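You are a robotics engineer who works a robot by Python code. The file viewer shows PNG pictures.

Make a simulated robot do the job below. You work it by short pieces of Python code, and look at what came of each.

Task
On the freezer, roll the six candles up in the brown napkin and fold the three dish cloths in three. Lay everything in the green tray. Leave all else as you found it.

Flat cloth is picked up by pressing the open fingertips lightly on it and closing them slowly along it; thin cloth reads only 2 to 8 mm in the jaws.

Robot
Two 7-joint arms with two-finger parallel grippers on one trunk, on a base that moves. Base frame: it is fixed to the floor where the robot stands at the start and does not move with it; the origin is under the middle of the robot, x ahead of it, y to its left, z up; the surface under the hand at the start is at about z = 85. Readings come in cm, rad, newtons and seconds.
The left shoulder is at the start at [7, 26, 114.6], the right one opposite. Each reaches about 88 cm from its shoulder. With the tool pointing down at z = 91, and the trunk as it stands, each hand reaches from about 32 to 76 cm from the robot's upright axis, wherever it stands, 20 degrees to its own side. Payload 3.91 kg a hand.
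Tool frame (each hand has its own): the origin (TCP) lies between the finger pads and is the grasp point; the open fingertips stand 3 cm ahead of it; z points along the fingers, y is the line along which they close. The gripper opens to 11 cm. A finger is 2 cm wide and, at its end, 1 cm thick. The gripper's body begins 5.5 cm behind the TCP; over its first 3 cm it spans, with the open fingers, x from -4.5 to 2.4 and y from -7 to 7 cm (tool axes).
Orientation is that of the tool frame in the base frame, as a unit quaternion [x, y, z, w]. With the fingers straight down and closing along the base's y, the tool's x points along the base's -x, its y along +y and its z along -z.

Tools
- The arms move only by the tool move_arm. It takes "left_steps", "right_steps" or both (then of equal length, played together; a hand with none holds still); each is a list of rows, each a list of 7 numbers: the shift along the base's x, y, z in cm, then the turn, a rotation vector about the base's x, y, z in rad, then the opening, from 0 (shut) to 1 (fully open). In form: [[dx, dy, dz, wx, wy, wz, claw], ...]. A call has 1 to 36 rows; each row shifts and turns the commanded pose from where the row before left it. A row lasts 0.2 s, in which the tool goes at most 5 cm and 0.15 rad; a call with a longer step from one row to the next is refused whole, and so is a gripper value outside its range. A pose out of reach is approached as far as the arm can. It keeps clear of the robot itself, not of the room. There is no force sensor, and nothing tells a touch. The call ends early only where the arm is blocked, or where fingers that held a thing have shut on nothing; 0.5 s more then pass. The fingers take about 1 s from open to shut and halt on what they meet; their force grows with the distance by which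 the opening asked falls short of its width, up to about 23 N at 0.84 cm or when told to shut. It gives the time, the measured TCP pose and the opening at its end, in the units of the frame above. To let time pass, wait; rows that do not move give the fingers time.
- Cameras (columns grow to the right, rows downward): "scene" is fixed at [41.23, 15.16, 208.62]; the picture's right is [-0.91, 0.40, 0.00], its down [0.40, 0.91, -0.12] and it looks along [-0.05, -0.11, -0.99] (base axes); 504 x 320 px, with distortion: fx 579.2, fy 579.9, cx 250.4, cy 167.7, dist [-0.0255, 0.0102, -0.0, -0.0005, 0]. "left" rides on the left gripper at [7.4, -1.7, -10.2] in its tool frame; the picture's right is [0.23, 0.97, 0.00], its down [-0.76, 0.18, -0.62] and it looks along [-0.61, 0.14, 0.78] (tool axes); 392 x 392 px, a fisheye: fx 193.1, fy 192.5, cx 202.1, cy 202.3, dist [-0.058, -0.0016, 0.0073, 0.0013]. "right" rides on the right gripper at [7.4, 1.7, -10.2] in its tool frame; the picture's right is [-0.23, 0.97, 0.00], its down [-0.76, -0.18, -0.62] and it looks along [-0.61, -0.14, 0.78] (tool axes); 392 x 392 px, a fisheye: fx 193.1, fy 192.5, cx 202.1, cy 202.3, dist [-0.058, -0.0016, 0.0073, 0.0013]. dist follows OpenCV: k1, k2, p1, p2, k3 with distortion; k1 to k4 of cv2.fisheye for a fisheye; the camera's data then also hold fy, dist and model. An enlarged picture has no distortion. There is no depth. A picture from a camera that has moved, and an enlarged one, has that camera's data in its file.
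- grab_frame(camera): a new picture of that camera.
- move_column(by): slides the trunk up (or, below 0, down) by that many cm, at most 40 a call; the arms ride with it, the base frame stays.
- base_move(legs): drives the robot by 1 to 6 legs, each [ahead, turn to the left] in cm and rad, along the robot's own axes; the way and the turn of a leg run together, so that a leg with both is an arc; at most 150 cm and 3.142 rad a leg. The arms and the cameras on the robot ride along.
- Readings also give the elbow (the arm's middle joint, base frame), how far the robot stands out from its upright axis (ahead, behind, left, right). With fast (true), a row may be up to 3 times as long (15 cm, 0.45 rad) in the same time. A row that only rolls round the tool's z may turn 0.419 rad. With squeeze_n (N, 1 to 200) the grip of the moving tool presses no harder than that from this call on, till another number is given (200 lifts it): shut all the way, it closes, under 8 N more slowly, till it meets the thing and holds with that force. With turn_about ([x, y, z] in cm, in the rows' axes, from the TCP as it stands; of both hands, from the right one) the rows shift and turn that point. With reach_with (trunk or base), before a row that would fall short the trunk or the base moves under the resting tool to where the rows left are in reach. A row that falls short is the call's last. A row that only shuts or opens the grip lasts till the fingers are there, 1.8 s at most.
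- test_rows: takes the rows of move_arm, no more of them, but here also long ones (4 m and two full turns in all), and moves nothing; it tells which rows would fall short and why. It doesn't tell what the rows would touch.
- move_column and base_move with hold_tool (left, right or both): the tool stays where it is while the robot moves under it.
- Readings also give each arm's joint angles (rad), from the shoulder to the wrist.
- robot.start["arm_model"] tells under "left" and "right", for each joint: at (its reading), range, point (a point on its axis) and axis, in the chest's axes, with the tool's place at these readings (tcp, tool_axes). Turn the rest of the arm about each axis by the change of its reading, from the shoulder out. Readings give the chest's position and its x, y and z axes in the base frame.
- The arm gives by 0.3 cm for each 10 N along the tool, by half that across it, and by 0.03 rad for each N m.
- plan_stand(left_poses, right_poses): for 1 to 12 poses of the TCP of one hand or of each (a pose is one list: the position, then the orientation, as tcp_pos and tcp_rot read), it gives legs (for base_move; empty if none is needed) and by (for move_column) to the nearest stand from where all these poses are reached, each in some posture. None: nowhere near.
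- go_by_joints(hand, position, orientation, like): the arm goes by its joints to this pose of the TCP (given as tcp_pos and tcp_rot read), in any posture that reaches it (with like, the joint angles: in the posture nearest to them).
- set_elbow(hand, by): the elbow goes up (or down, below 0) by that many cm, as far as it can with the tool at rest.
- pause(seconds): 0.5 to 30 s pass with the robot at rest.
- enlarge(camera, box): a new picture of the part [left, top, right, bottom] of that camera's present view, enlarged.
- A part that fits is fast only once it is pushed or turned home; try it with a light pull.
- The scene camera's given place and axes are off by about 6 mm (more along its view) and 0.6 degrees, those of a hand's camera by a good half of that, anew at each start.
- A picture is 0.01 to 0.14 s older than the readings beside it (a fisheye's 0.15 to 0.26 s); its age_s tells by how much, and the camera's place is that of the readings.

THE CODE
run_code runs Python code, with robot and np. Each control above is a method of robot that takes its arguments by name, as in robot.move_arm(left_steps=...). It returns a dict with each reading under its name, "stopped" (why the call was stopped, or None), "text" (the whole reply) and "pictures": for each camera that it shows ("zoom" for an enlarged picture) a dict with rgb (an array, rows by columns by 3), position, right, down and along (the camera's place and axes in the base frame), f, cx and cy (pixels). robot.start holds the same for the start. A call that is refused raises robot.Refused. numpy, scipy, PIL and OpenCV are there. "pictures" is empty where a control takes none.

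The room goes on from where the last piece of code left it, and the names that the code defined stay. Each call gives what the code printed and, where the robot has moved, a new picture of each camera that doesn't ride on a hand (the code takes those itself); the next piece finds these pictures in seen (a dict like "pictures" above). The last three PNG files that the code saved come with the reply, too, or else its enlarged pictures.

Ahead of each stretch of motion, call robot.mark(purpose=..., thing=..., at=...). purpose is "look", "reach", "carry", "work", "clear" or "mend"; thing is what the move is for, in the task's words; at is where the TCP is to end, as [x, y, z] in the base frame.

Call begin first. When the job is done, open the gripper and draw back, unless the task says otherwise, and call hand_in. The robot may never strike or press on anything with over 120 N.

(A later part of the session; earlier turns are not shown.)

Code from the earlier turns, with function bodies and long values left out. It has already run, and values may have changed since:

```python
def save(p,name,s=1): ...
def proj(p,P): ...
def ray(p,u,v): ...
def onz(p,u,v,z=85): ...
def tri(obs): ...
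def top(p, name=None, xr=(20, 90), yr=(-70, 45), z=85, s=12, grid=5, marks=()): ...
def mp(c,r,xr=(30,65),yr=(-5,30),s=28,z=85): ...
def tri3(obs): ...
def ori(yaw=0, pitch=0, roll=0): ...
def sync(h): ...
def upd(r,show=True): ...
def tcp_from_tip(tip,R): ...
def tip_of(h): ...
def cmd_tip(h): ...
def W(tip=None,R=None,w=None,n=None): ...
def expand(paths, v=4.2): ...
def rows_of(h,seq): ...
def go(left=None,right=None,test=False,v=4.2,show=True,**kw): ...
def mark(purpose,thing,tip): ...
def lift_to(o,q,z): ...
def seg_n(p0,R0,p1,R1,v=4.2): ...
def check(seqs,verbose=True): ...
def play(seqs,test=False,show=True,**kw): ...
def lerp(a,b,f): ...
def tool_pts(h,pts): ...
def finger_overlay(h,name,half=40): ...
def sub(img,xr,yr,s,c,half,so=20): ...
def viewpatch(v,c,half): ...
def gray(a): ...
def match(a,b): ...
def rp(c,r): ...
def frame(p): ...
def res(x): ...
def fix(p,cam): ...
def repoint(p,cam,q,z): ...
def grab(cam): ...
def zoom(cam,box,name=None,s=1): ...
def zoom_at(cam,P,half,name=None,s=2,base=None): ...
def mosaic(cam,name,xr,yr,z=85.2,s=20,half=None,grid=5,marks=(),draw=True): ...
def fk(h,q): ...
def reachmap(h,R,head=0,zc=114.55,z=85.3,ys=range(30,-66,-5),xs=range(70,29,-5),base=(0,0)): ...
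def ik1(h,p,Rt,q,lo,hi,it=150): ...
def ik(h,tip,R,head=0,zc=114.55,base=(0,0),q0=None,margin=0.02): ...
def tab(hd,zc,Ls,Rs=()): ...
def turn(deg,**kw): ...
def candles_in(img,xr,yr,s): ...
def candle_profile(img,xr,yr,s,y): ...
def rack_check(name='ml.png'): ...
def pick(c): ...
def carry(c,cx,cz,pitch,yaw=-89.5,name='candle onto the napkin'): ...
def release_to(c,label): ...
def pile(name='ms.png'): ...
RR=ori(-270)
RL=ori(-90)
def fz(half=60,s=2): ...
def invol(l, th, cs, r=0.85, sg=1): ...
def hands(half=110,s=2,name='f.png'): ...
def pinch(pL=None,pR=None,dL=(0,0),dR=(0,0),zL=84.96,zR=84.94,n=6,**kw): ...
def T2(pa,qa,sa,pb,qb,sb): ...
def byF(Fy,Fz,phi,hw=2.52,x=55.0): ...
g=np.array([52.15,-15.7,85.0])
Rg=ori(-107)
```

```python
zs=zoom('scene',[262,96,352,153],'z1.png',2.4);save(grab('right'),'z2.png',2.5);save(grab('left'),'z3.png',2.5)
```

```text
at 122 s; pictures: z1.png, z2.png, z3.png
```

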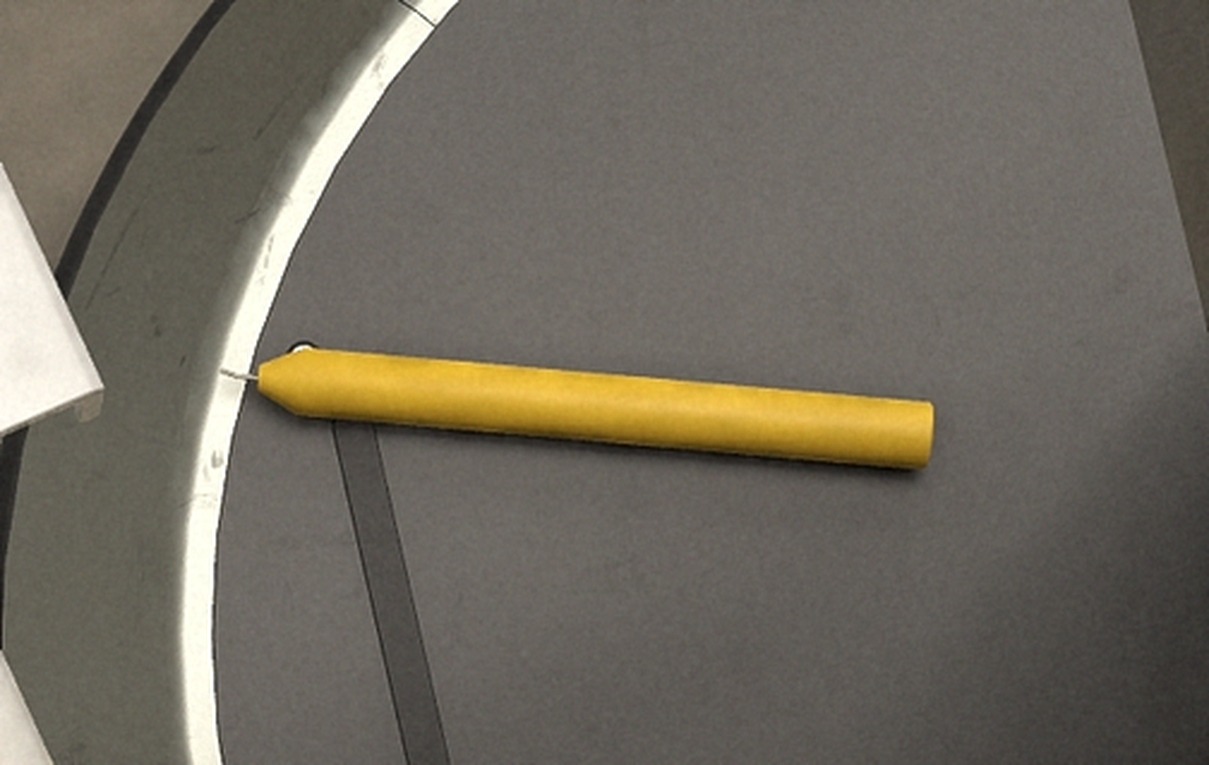

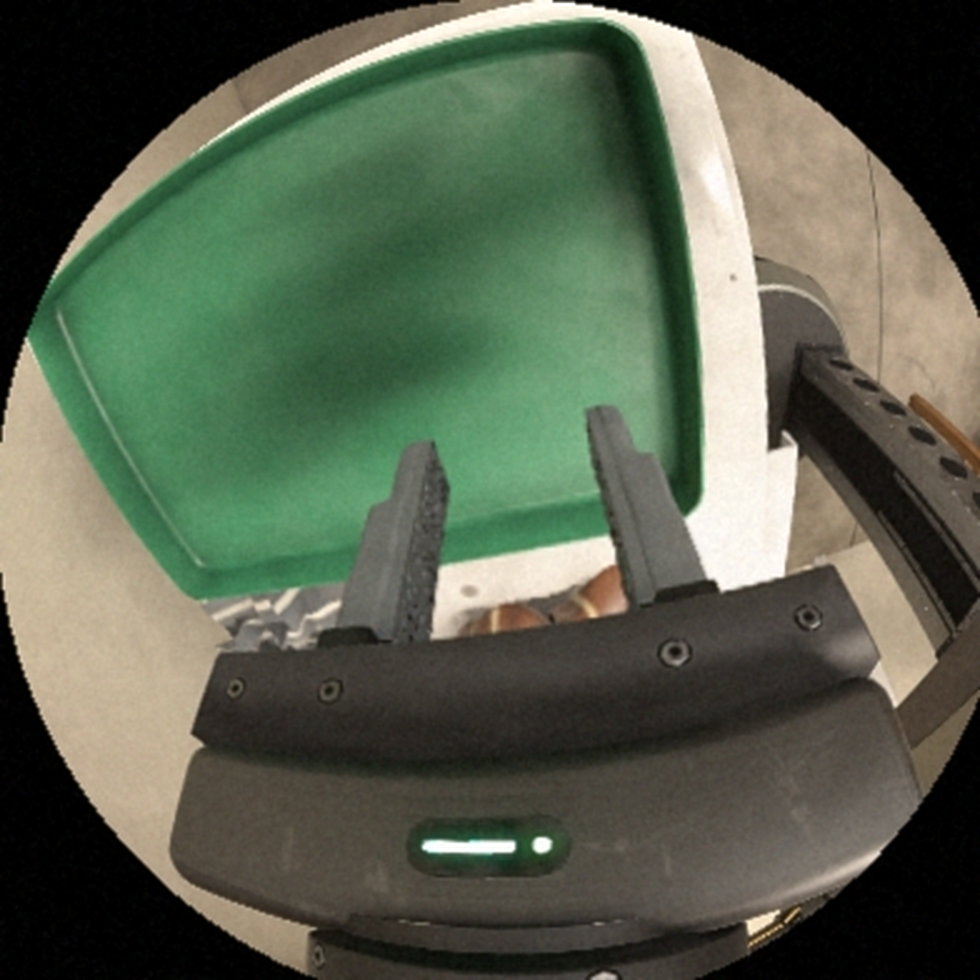

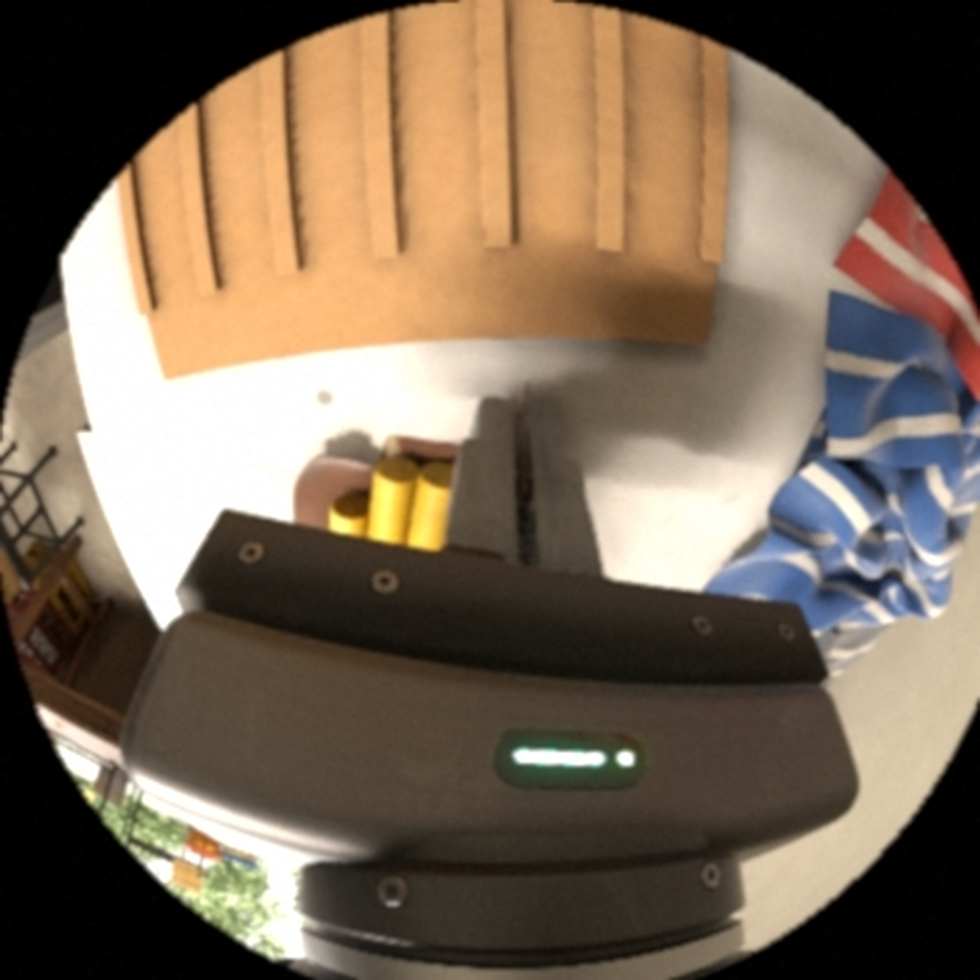

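```python
d1=ray(zs,260/2.4,377/2.4);d2=ray(zs,931/2.4,437/2.4);o=zs['position']
for z in(15,20,25,30,35):
    A_=o+d1*(z-o[2])/d1[2];B_=o+d2*(z-o[2])/d2[2];print(z,A_.round(1),B_.round(1),np.linalg.norm(A_-B_).round(2))
print(robot.plan_stand.__doc__)
```

```text
15 [ 16.1 -16.2  15. ] [ 1.3 -8.  15. ] 16.95
20 [ 16.8 -15.4  20. ] [ 2.3 -7.4 20. ] 16.51
25 [ 17.4 -14.6  25. ] [ 3.4 -6.8 25. ] 16.07
30 [ 18.1 -13.8  30. ] [ 4.4 -6.2 30. ] 15.63
35 [ 18.7 -13.   35. ] [ 5.5 -5.6 35. ] 15.19
None
at 122 s; pictures: none, as the robot has not moved
```

```python
mark('clear','napkin with the candles',[52,9,95])
go([W([52.8,-2.2,86.1],None,2.2,4),W([53,-1.2,88],None,2.6,2),W([53,2,92],RL,3.4,2),W([52,10,95],None,None,2)])
mosaic('scene','ms.png',(33,66),(-36,4),s=30,z=86.0);
print(robot.test_rows(right_steps=[[-20,0,0,0,0,0,.4],[0,25,-60,0,0,0,.4],[-10,5,-12,0,0,0,.4]])['text'])
```

```text
t 124.9 stop: None
  left [52.04, 10.09, 98.06] cmd [52. 10. 98.] dang 0.004 w 3.42 elb [44.8, 31.9, 132.7] q [ 2.16  0.46 -2.12  1.99 -1.12  0.36  1.67]
  right [45.89, -44.21, 99.95] cmd [ 46. -44. 100.] dang 0.005 w 4.57 elb [23.6, -52.0, 132.5] q [ 2.22  0.61 -2.31  1.71 -1.18  0.47  0.87]
right hand would fall short: row 2, 3 (row 2: joint 3, 4 at its end (1 is at the shoulder); short by 57.7 cm and 0.017 rad; no clear posture reaches the last pose from here; it does with the base -20.0 cm ahead and 0.0 to the left and the trunk moved by -15.0; with reach_with the robot looks for a place from which the rows are in reach)
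at 125 s; pictures: scene, ms.png
```

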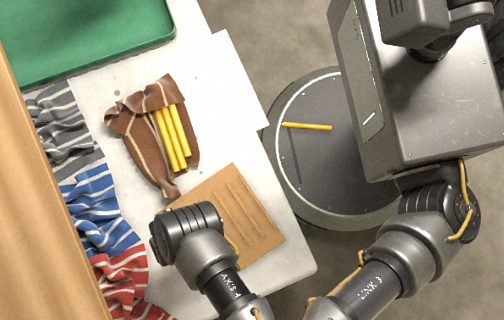

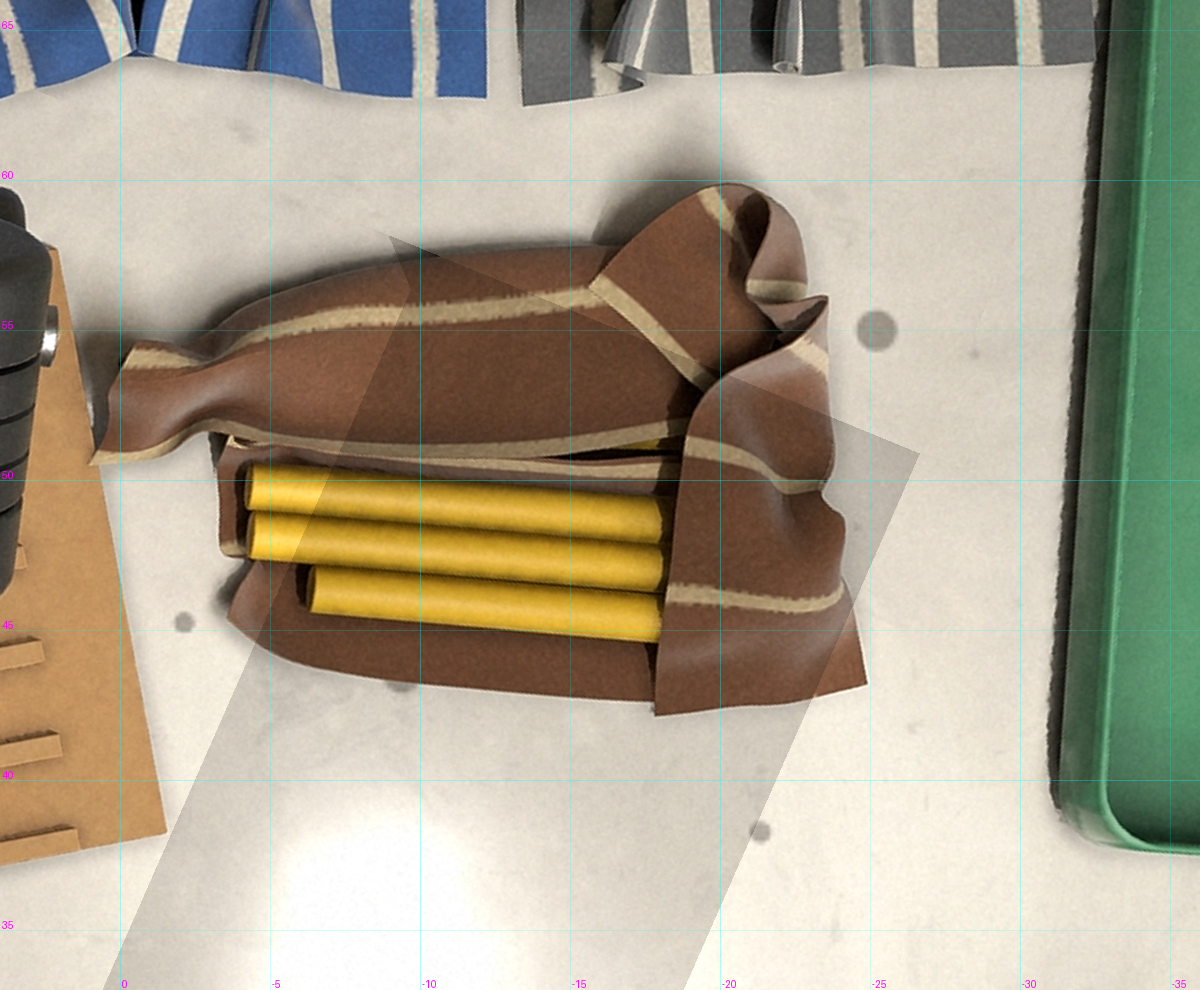

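```python
mark('mend','near corners of the napkin',[43,-19,90])
go([W([45,-2.5,91.5],RL,3.6)],[W([43,-25,93],RR,3.6)])
a=zoom_at('left',[47,-8,86],70,'z1.png',2.5);b=zoom_at('right',[47,-20,86.5],70,'z2.png',2.5);c_=zoom_at('scene',[48,-19,86.5],45,'z3.png',2.2)
```

```text
t 126.5 stop: None
  left [44.97, -2.4, 94.62] cmd [45.  -2.5 94.5] dang 0.004 w 3.42 elb [46.2, 19.6, 131.0] q [ 2.06  0.15 -2.    2.   -1.06  0.29  2.03]
  right [42.89, -25.17, 96.02] cmd [ 43. -25.  96.] dang 0.006 w 3.78 elb [30.7, -43.7, 131.8] q [ 2.11  0.35 -2.08  2.01 -1.08  0.32  1.41]
at 126 s; pictures: scene, z1.png, z2.png, z3.png
```

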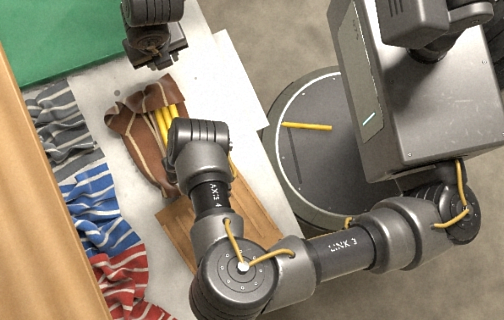

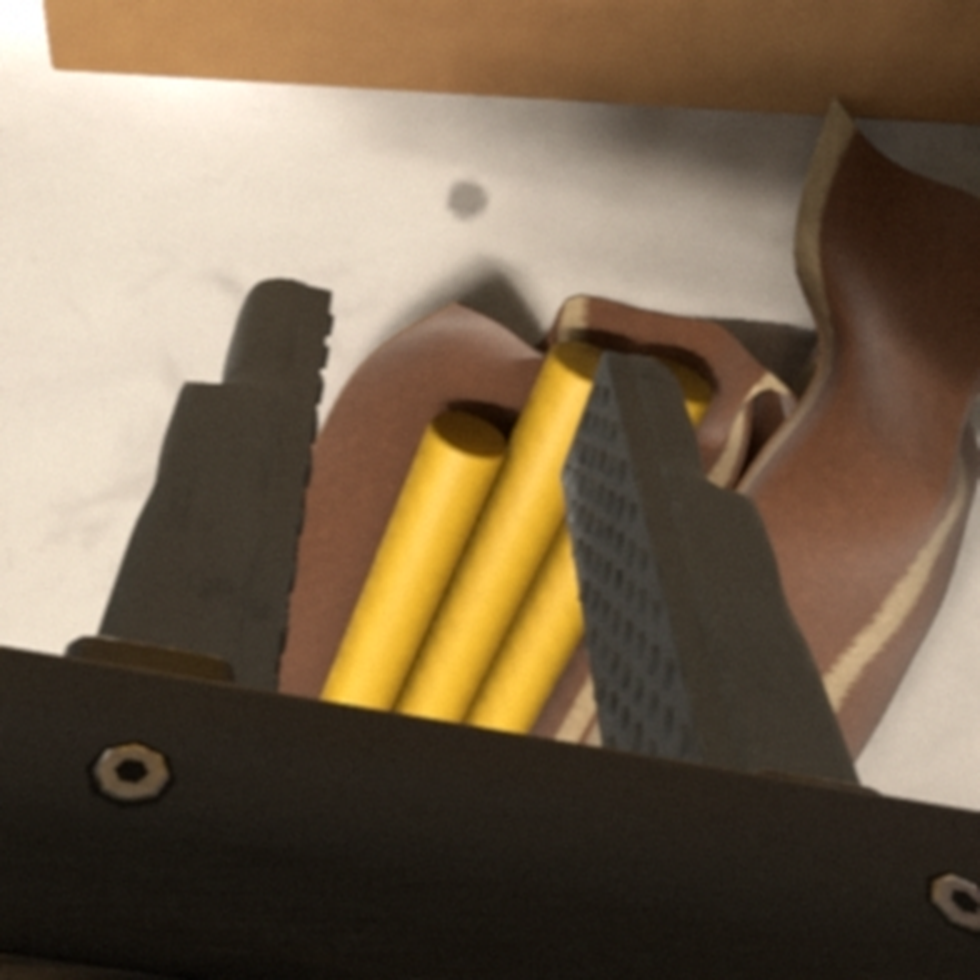

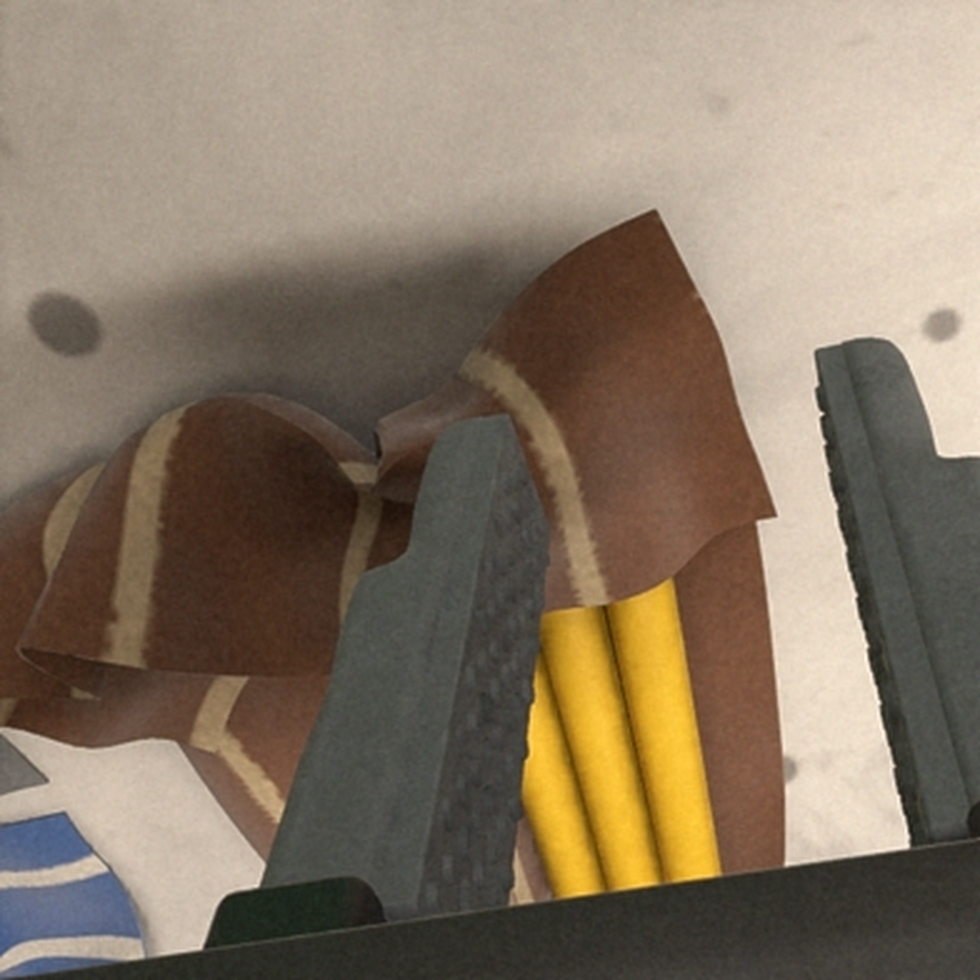

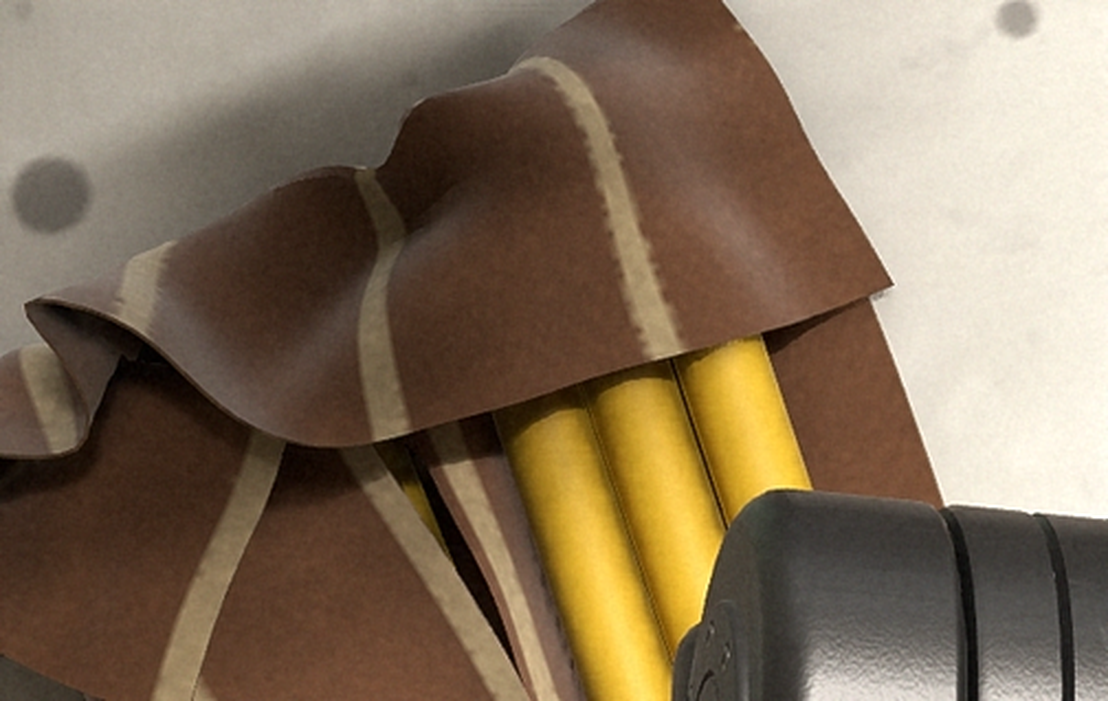

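```python
for n,qb,qc in [('corner',(775,515),(890,287)),('s5',(595,603),(665,353)),('s15',(128,662),(135,325)),('apex',(20,650),(25,302)),('fold corner',(655,209),(655,-60))]:
    print(n,T2(b,qb,2.5,c_,qc,2.2))
```

```text
corner (array([ 42.09, -17.94,  85.42]), [0.1, 0.1])
s5 (array([ 46.1 , -17.91,  87.3 ]), [0.09, 0.09])
s15 (array([ 53.95, -21.04,  90.5 ]), [0.07, 0.07])
apex (array([ 55.42, -22.02,  90.84]), [0.11, 0.11])
fold corner (array([ 43.28, -25.28,  85.63]), [0.26, 0.26])
at 126 s; pictures: none, as the robot has not moved
```

```python
mark('mend','folded end of the napkin',[50,-30,87])
wr=[W([49,-17,92.5],RR,2.5),W([50,-15.8,90],None,None,1),W([50,-16,87.6],None,None,2),W([50,-24,87.5],None,None,6),W([49.6,-29.6,86.3],None,None,5),W([49.4,-29.8,89.5],None,None,2),W([47,-32,93],None,None,2)]
wl=[W([45,2,92.5])]
if go(wl,wr,test=True):
    go(wl,wr);mosaic('scene','ms.png',(33,66),(-36,4),s=30,z=86.0);b=zoom_at('right',[49,-24,86.5],85,'z2.png',2.2)
```

```text
21 rows: every row is in reach
t 132.0 stop: None
  left [45.01, 1.97, 95.6] cmd [45.   2.  95.5] dang 0.006 w 3.42 elb [46.2, 24.0, 131.8] q [ 2.08  0.26 -2.    2.1  -1.07  0.28  2.01]
  right [46.93, -32.06, 96.03] cmd [ 47. -32.  96.] dang 0.004 w 2.48 elb [29.6, -47.0, 130.3] q [ 2.07  0.44 -2.13  1.82 -1.14  0.36  1.11]
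at 132 s; pictures: scene, ms.png, z2.png
```

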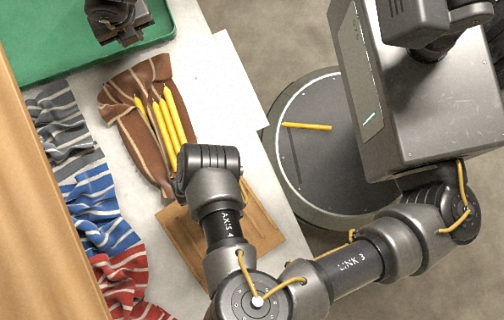

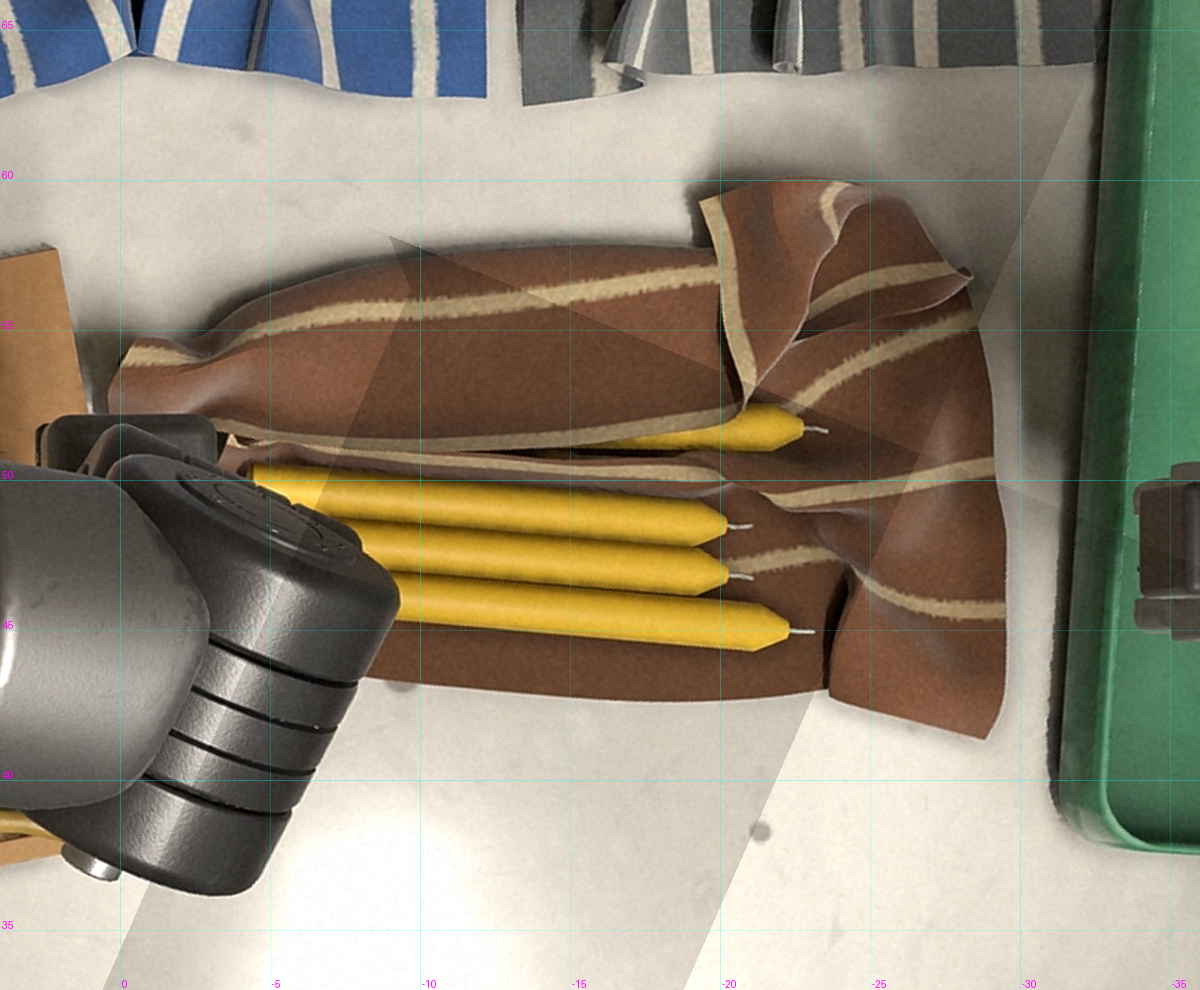

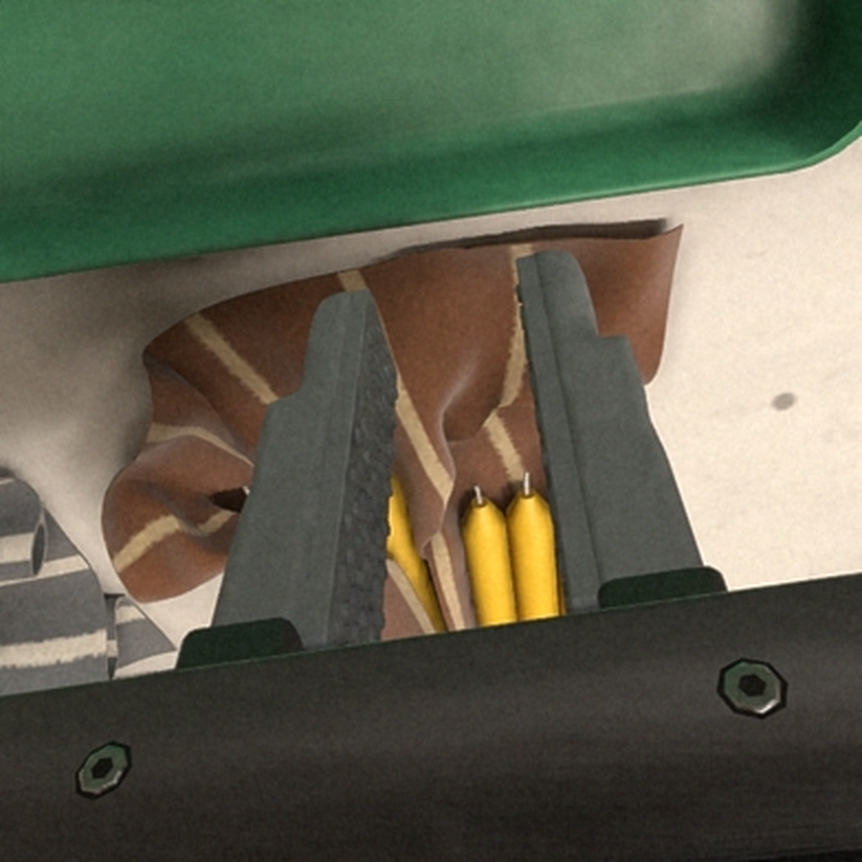

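```python
pL=np.array([44.65,-4.6,85.0]);pR=np.array([44.45,-27.4,85.0])
mark('mend','near corners of the napkin',pL)
go([W(pL+[0,1,5],RL,3.1),W(pL+[0,0,2.6],None,None,1)],[W(pR+[0,-1,5],ori(-277),4.4),W(pR+[0,0,2.6],None,None,1)],show=False)
mosaic('left','ml.png',(38,56),(-14,4),s=36,z=85.6);mosaic('right','mr.png',(38,56),(-34,-16),s=36,z=85.6);
```

```text
at 133 s; pictures: scene, ml.png, mr.png
```

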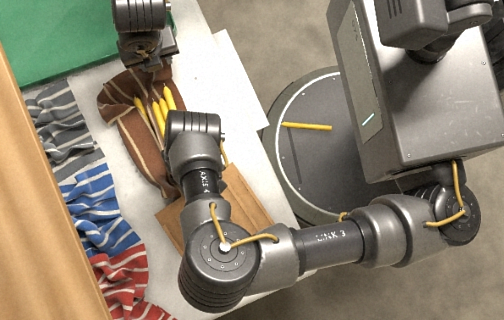

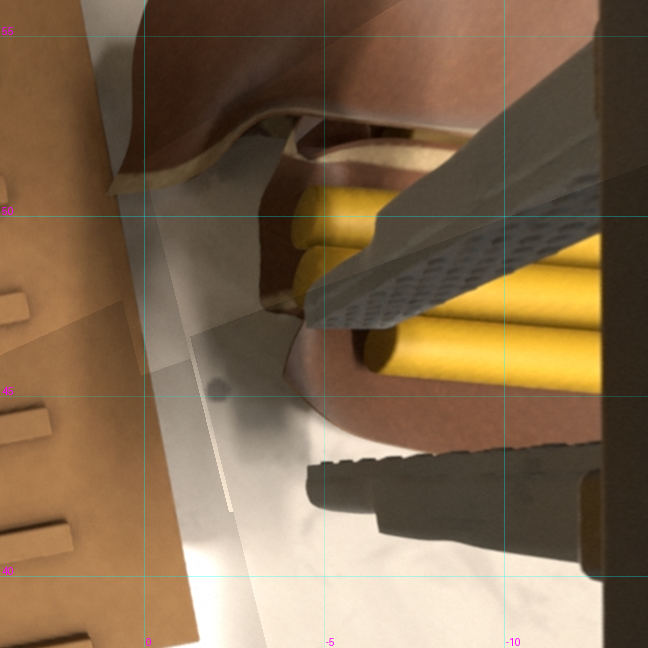

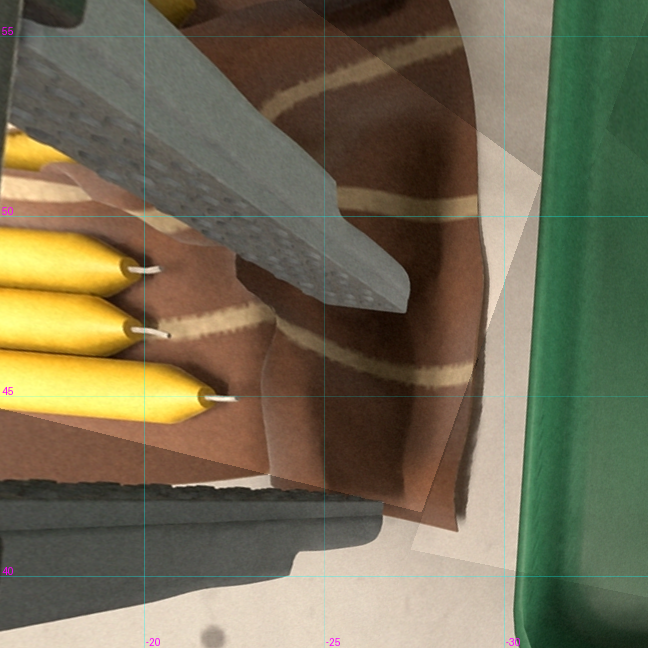

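```python
pL=np.array([44.7,-4.8,85.0])
pinch(pL,pR,(0.5,0),(0.6,0),zL=85.02,zR=85.02,n=8);fz(80);
```

```text
t 137.9 stop: None
  left [45.15, -4.79, 88.21] cmd [45.2  -4.8  88.02] dang 0.003 w 0.0 elb [47.6, 16.0, 125.9] q [ 1.92  0.06 -2.05  1.9  -1.03  0.19  2.01]
  right [44.97, -27.36, 88.13] cmd [ 45.05 -27.4   88.02] dang 0.006 w 0.22 elb [33.1, -44.9, 125.1] q [ 1.91  0.36 -2.12  1.89 -1.08  0.18  1.4 ]
at 138 s; pictures: scene, f.png
```

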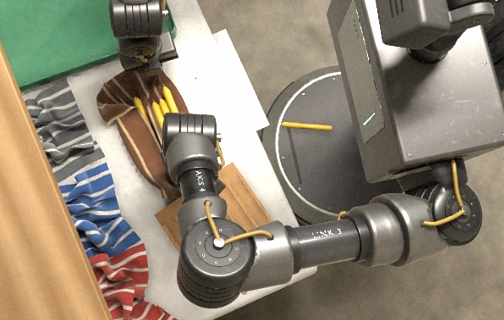

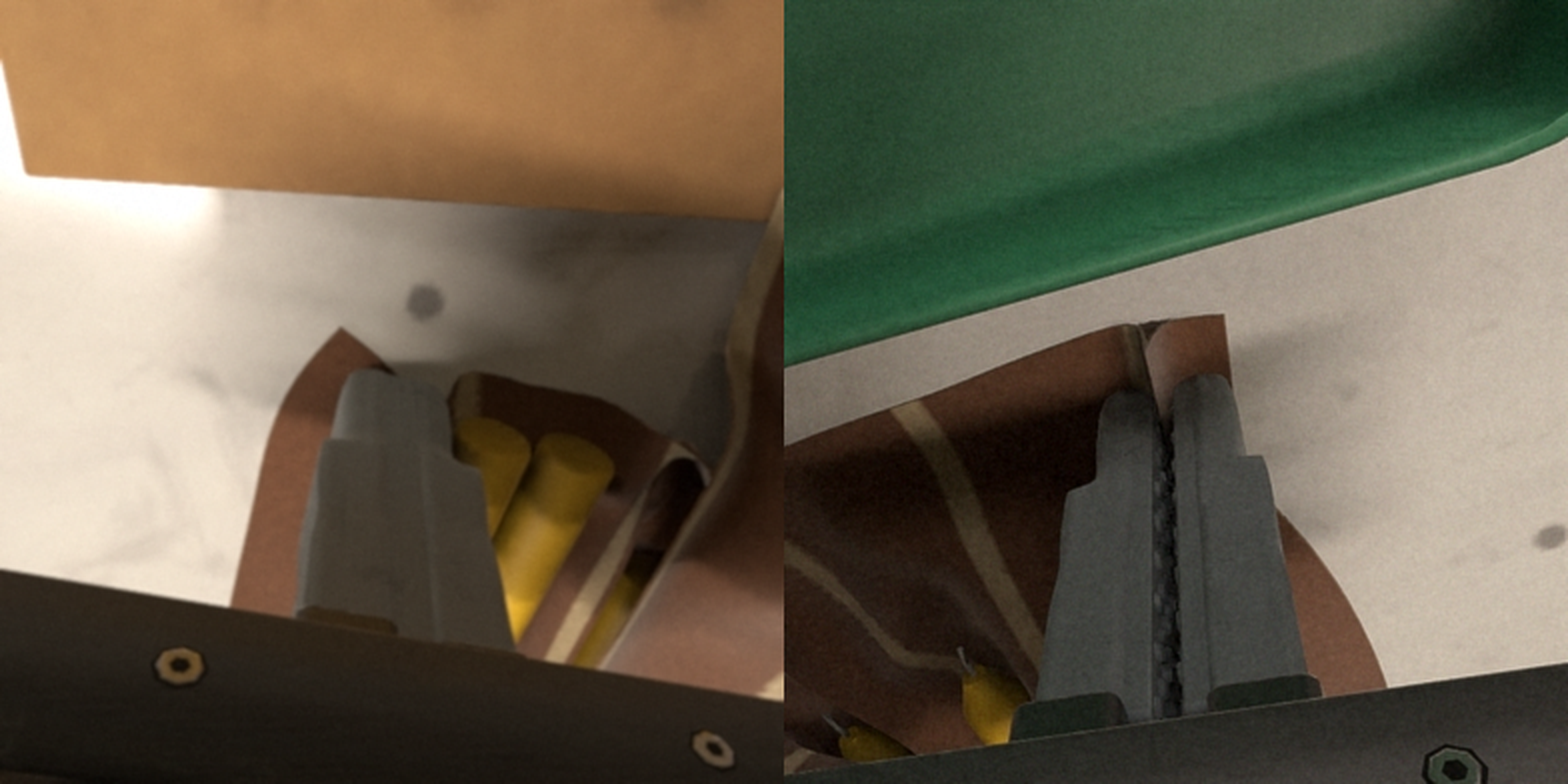

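```python
mark('mend','napkin with the candles',[35,-3.3,85])
go([W([44.6,-4.2,84.93],None,0,2),W([41,-3.4,84.93],None,0,6)],[W([44.8,-27.9,85.6],None,0,2),W([42.5,-28.6,86.0],ori(-270),0,6)])
fz(90);mosaic('scene','ms.png',(30,66),(-36,4),s=28,z=86.0);
```

```text
t 139.9 stop: None
  left [40.99, -3.44, 88.2] cmd [41.   -3.4  87.93] dang 0.004 w 0.0 elb [47.5, 16.0, 126.4] q [ 1.92  0.06 -2.03  2.06 -1.03  0.12  2.16]
  right [42.45, -28.65, 89.02] cmd [ 42.5 -28.6  89. ] dang 0.004 w 0.22 elb [31.6, -46.9, 126.1] q [ 1.94  0.43 -2.12  2.01 -1.08  0.14  1.31]
at 140 s; pictures: scene, f.png, ms.png
```

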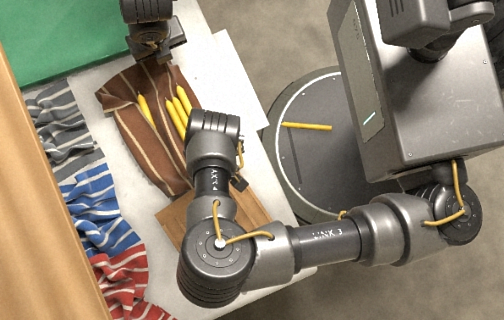

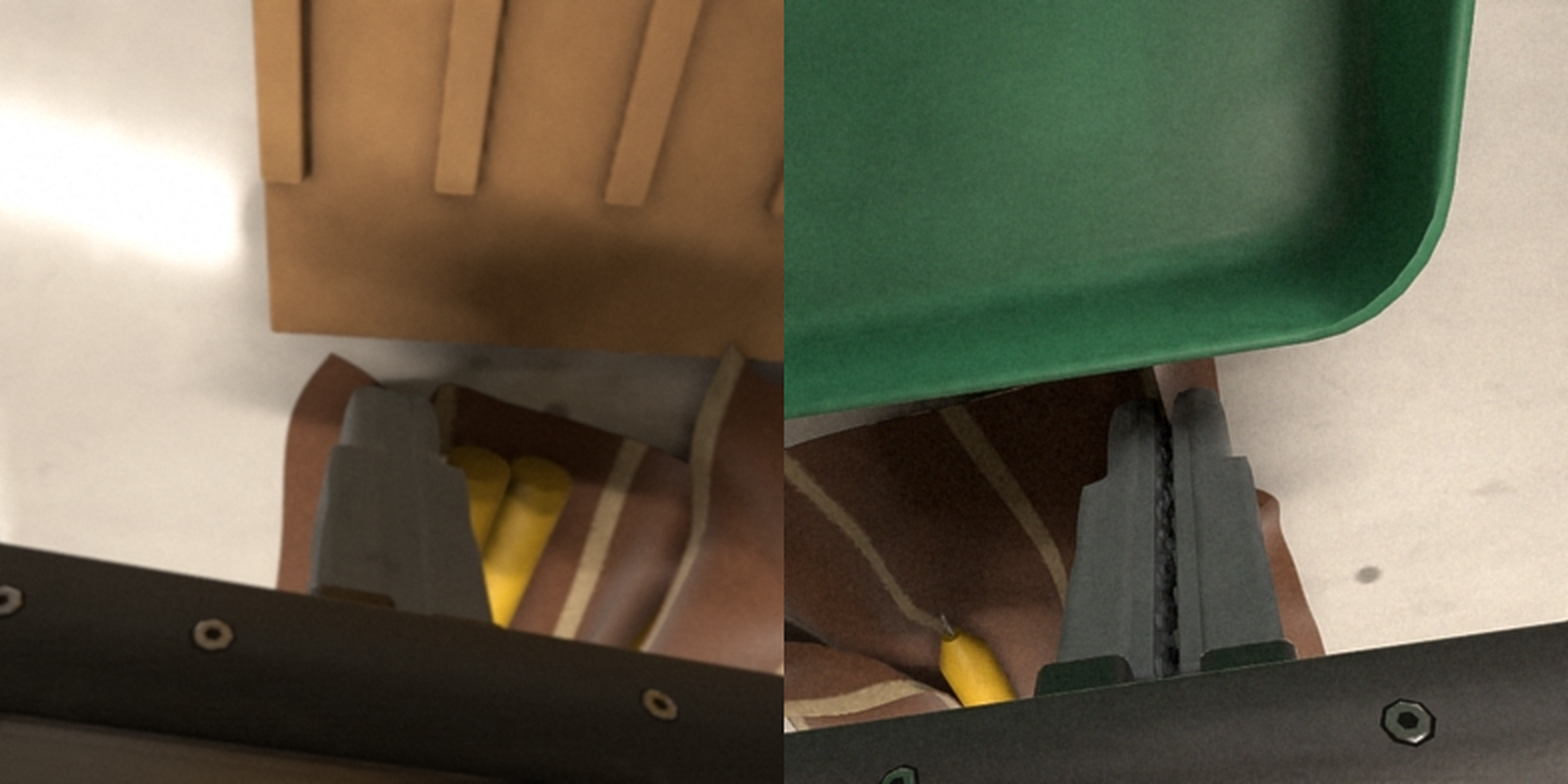

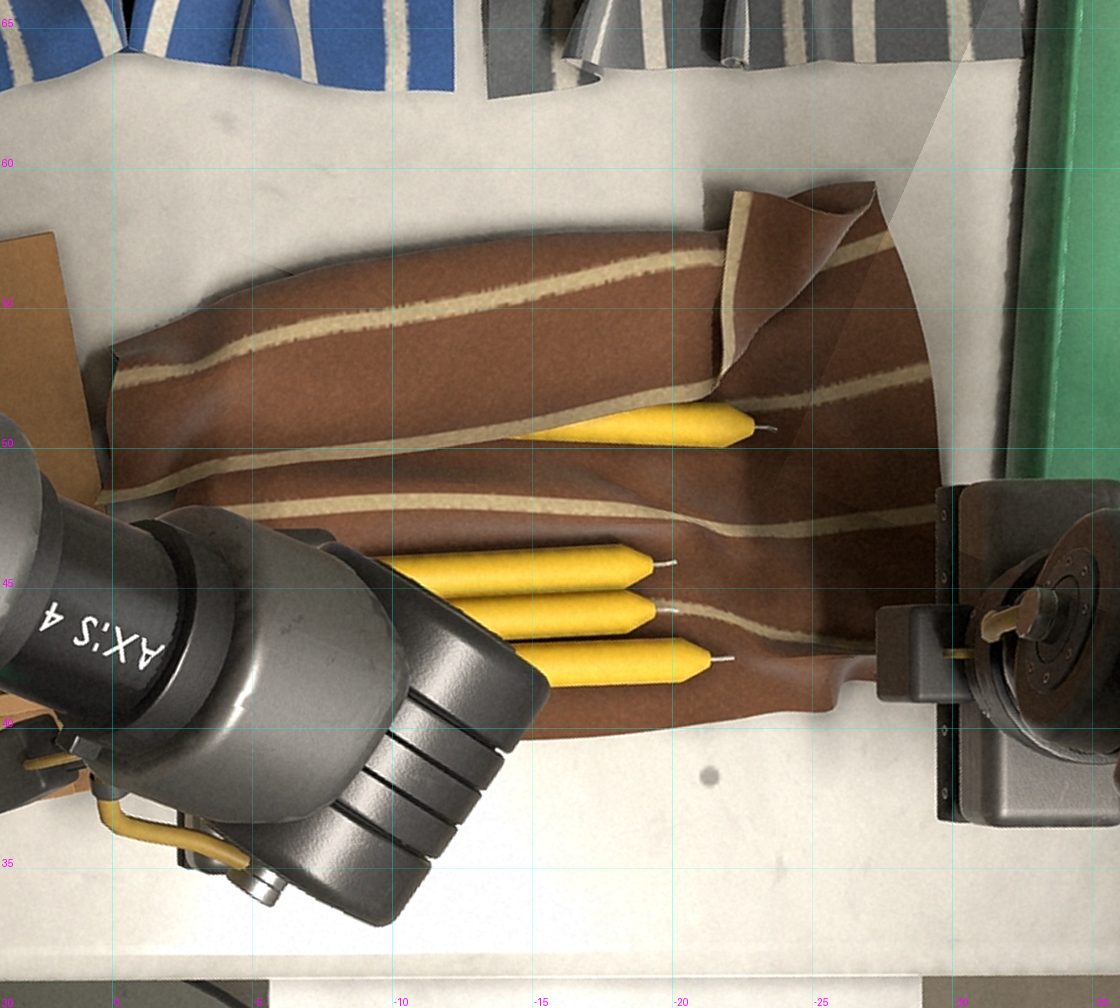

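```python
go([W([35.2,-3.3,84.93],None,0,9)],[W([37.6,-28.5,85.8],None,0,9)])
fz(90);mosaic('scene','ms.png',(30,66),(-36,4),s=28,z=86.0);
```

```text
t 142.2 stop: None
  left [35.21, -3.35, 88.2] cmd [35.2  -3.3  87.93] dang 0.004 w 0.0 elb [46.6, 13.3, 126.8] q [ 1.93 -0.01 -1.99  2.22 -1.03  0.05  2.38]
  right [37.61, -28.58, 88.85] cmd [ 37.6 -28.5  88.8] dang 0.003 w 0.22 elb [30.5, -48.2, 126.5] q [ 1.96  0.47 -2.13  2.2  -1.07  0.07  1.44]
at 142 s; pictures: scene, f.png, ms.png
```

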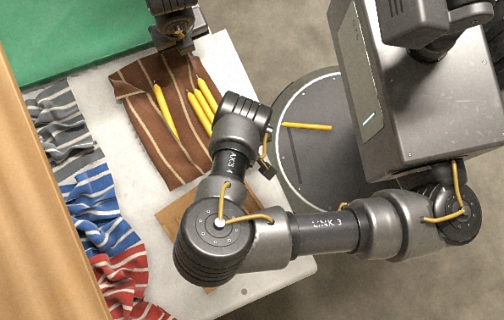

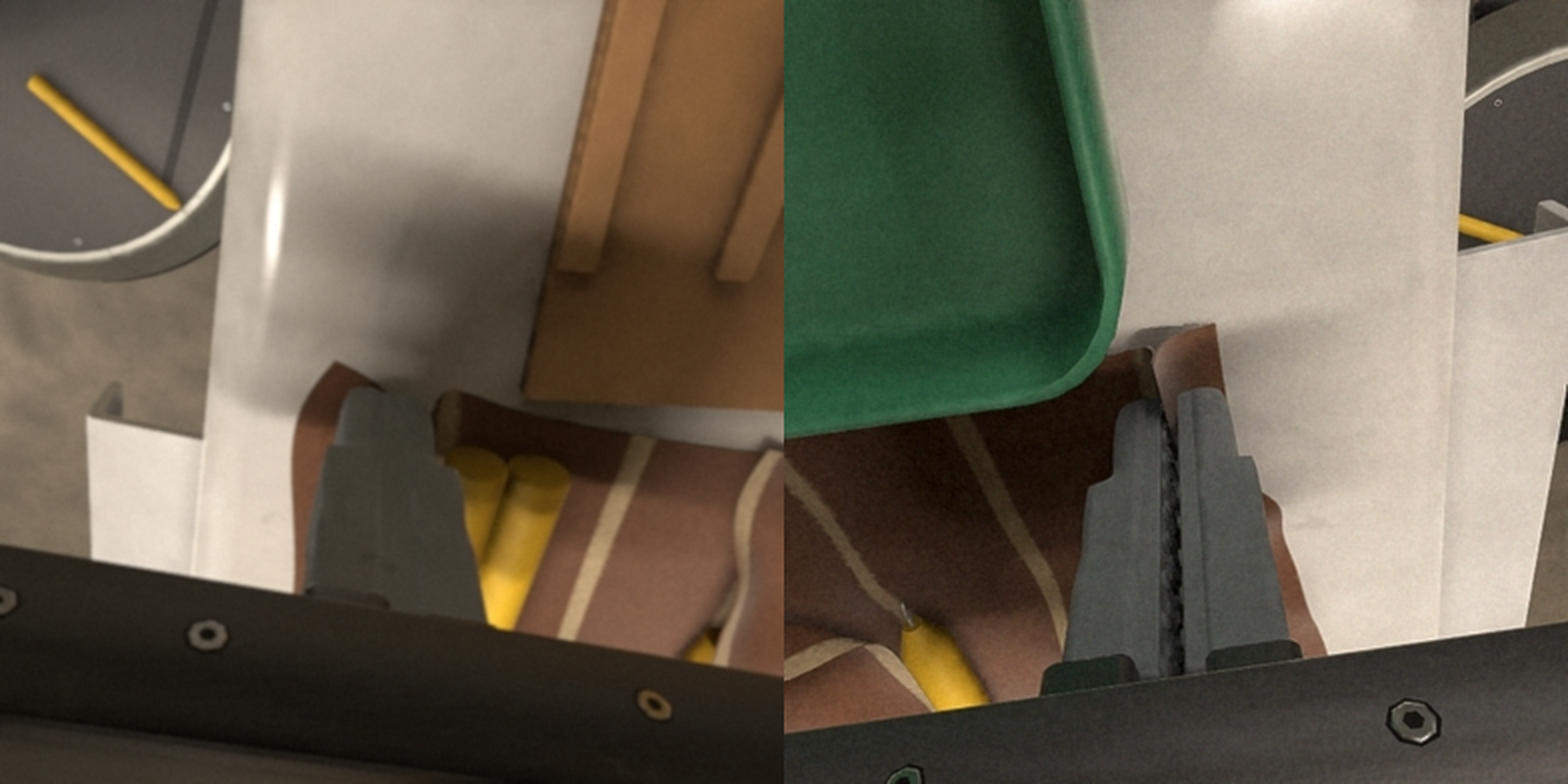

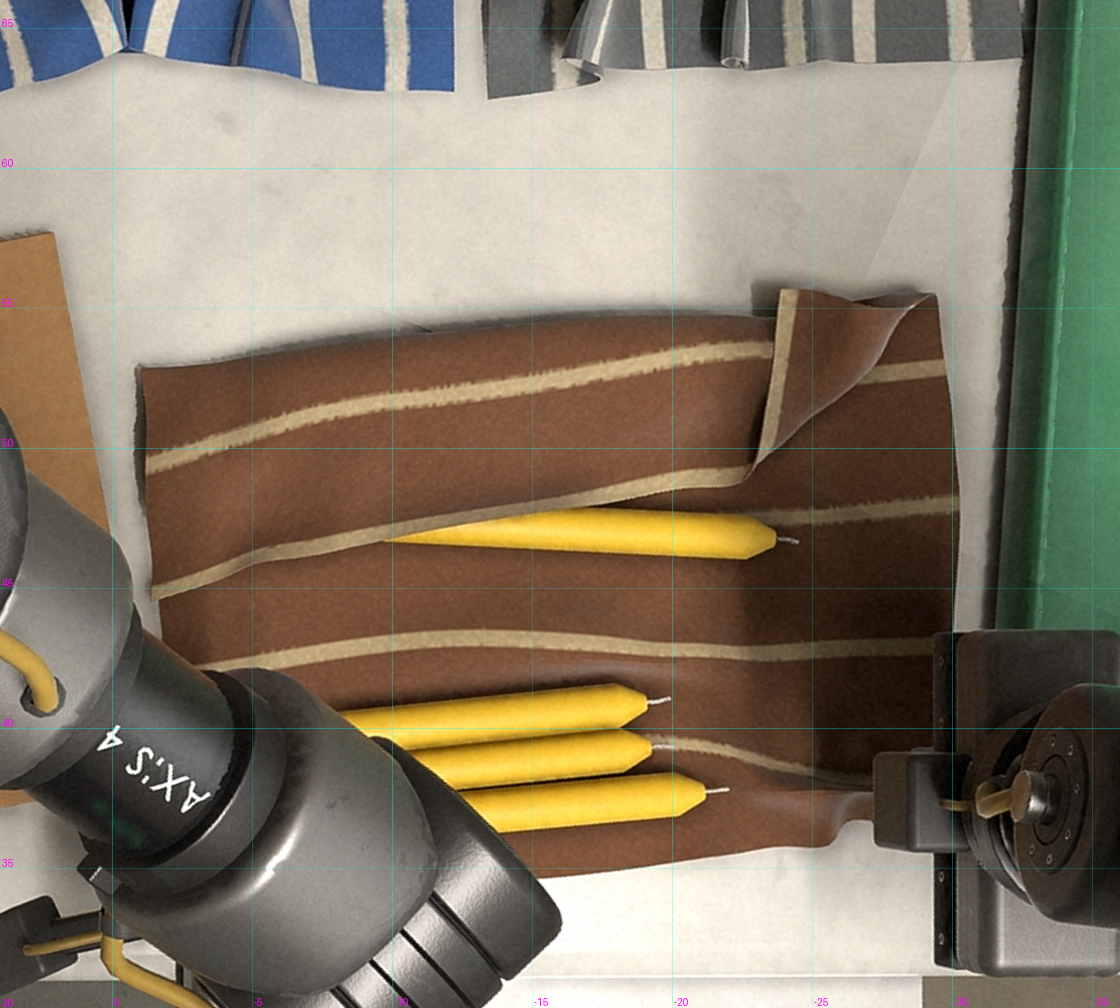

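```python
go([W(None,None,0,2),W(None,None,0,6),W([35.2,-3.3,86.5],None,0,1),W([37,-3.6,89],None,0,1),W([42.6,-4.5,88.8],None,0,2)],
   [W([37.6,-28.5,85.02],None,0,2),W([35.3,-28.4,85.02],None,4.4,6),W([35.3,-28.4,86.5],None,4.4,1),W([37,-28,89],None,3,1),W([44,-25.5,88.8],None,0.3,2)])
mosaic('left','ml.png',(30,60),(-16,4),s=30,z=85.6);mosaic('right','mr.png',(30,60),(-34,-14),s=30,z=85.6);mosaic('scene','ms.png',(30,66),(-36,4),s=28,z=86.0);
```

```text
t 145.2 stop: None
  left [42.59, -4.51, 91.92] cmd [42.6 -4.5 91.8] dang 0.003 w 0.0 elb [46.6, 16.5, 129.0] q [ 2.    0.07 -1.99  2.   -1.05  0.23  2.11]
  right [43.98, -25.42, 91.85] cmd [ 44.  -25.5  91.8] dang 0.003 w 0.25 elb [32.5, -43.9, 128.2] q [ 2.    0.34 -2.09  1.96 -1.09  0.24  1.36]
at 145 s; pictures: scene, ml.png, mr.png, ms.png
```

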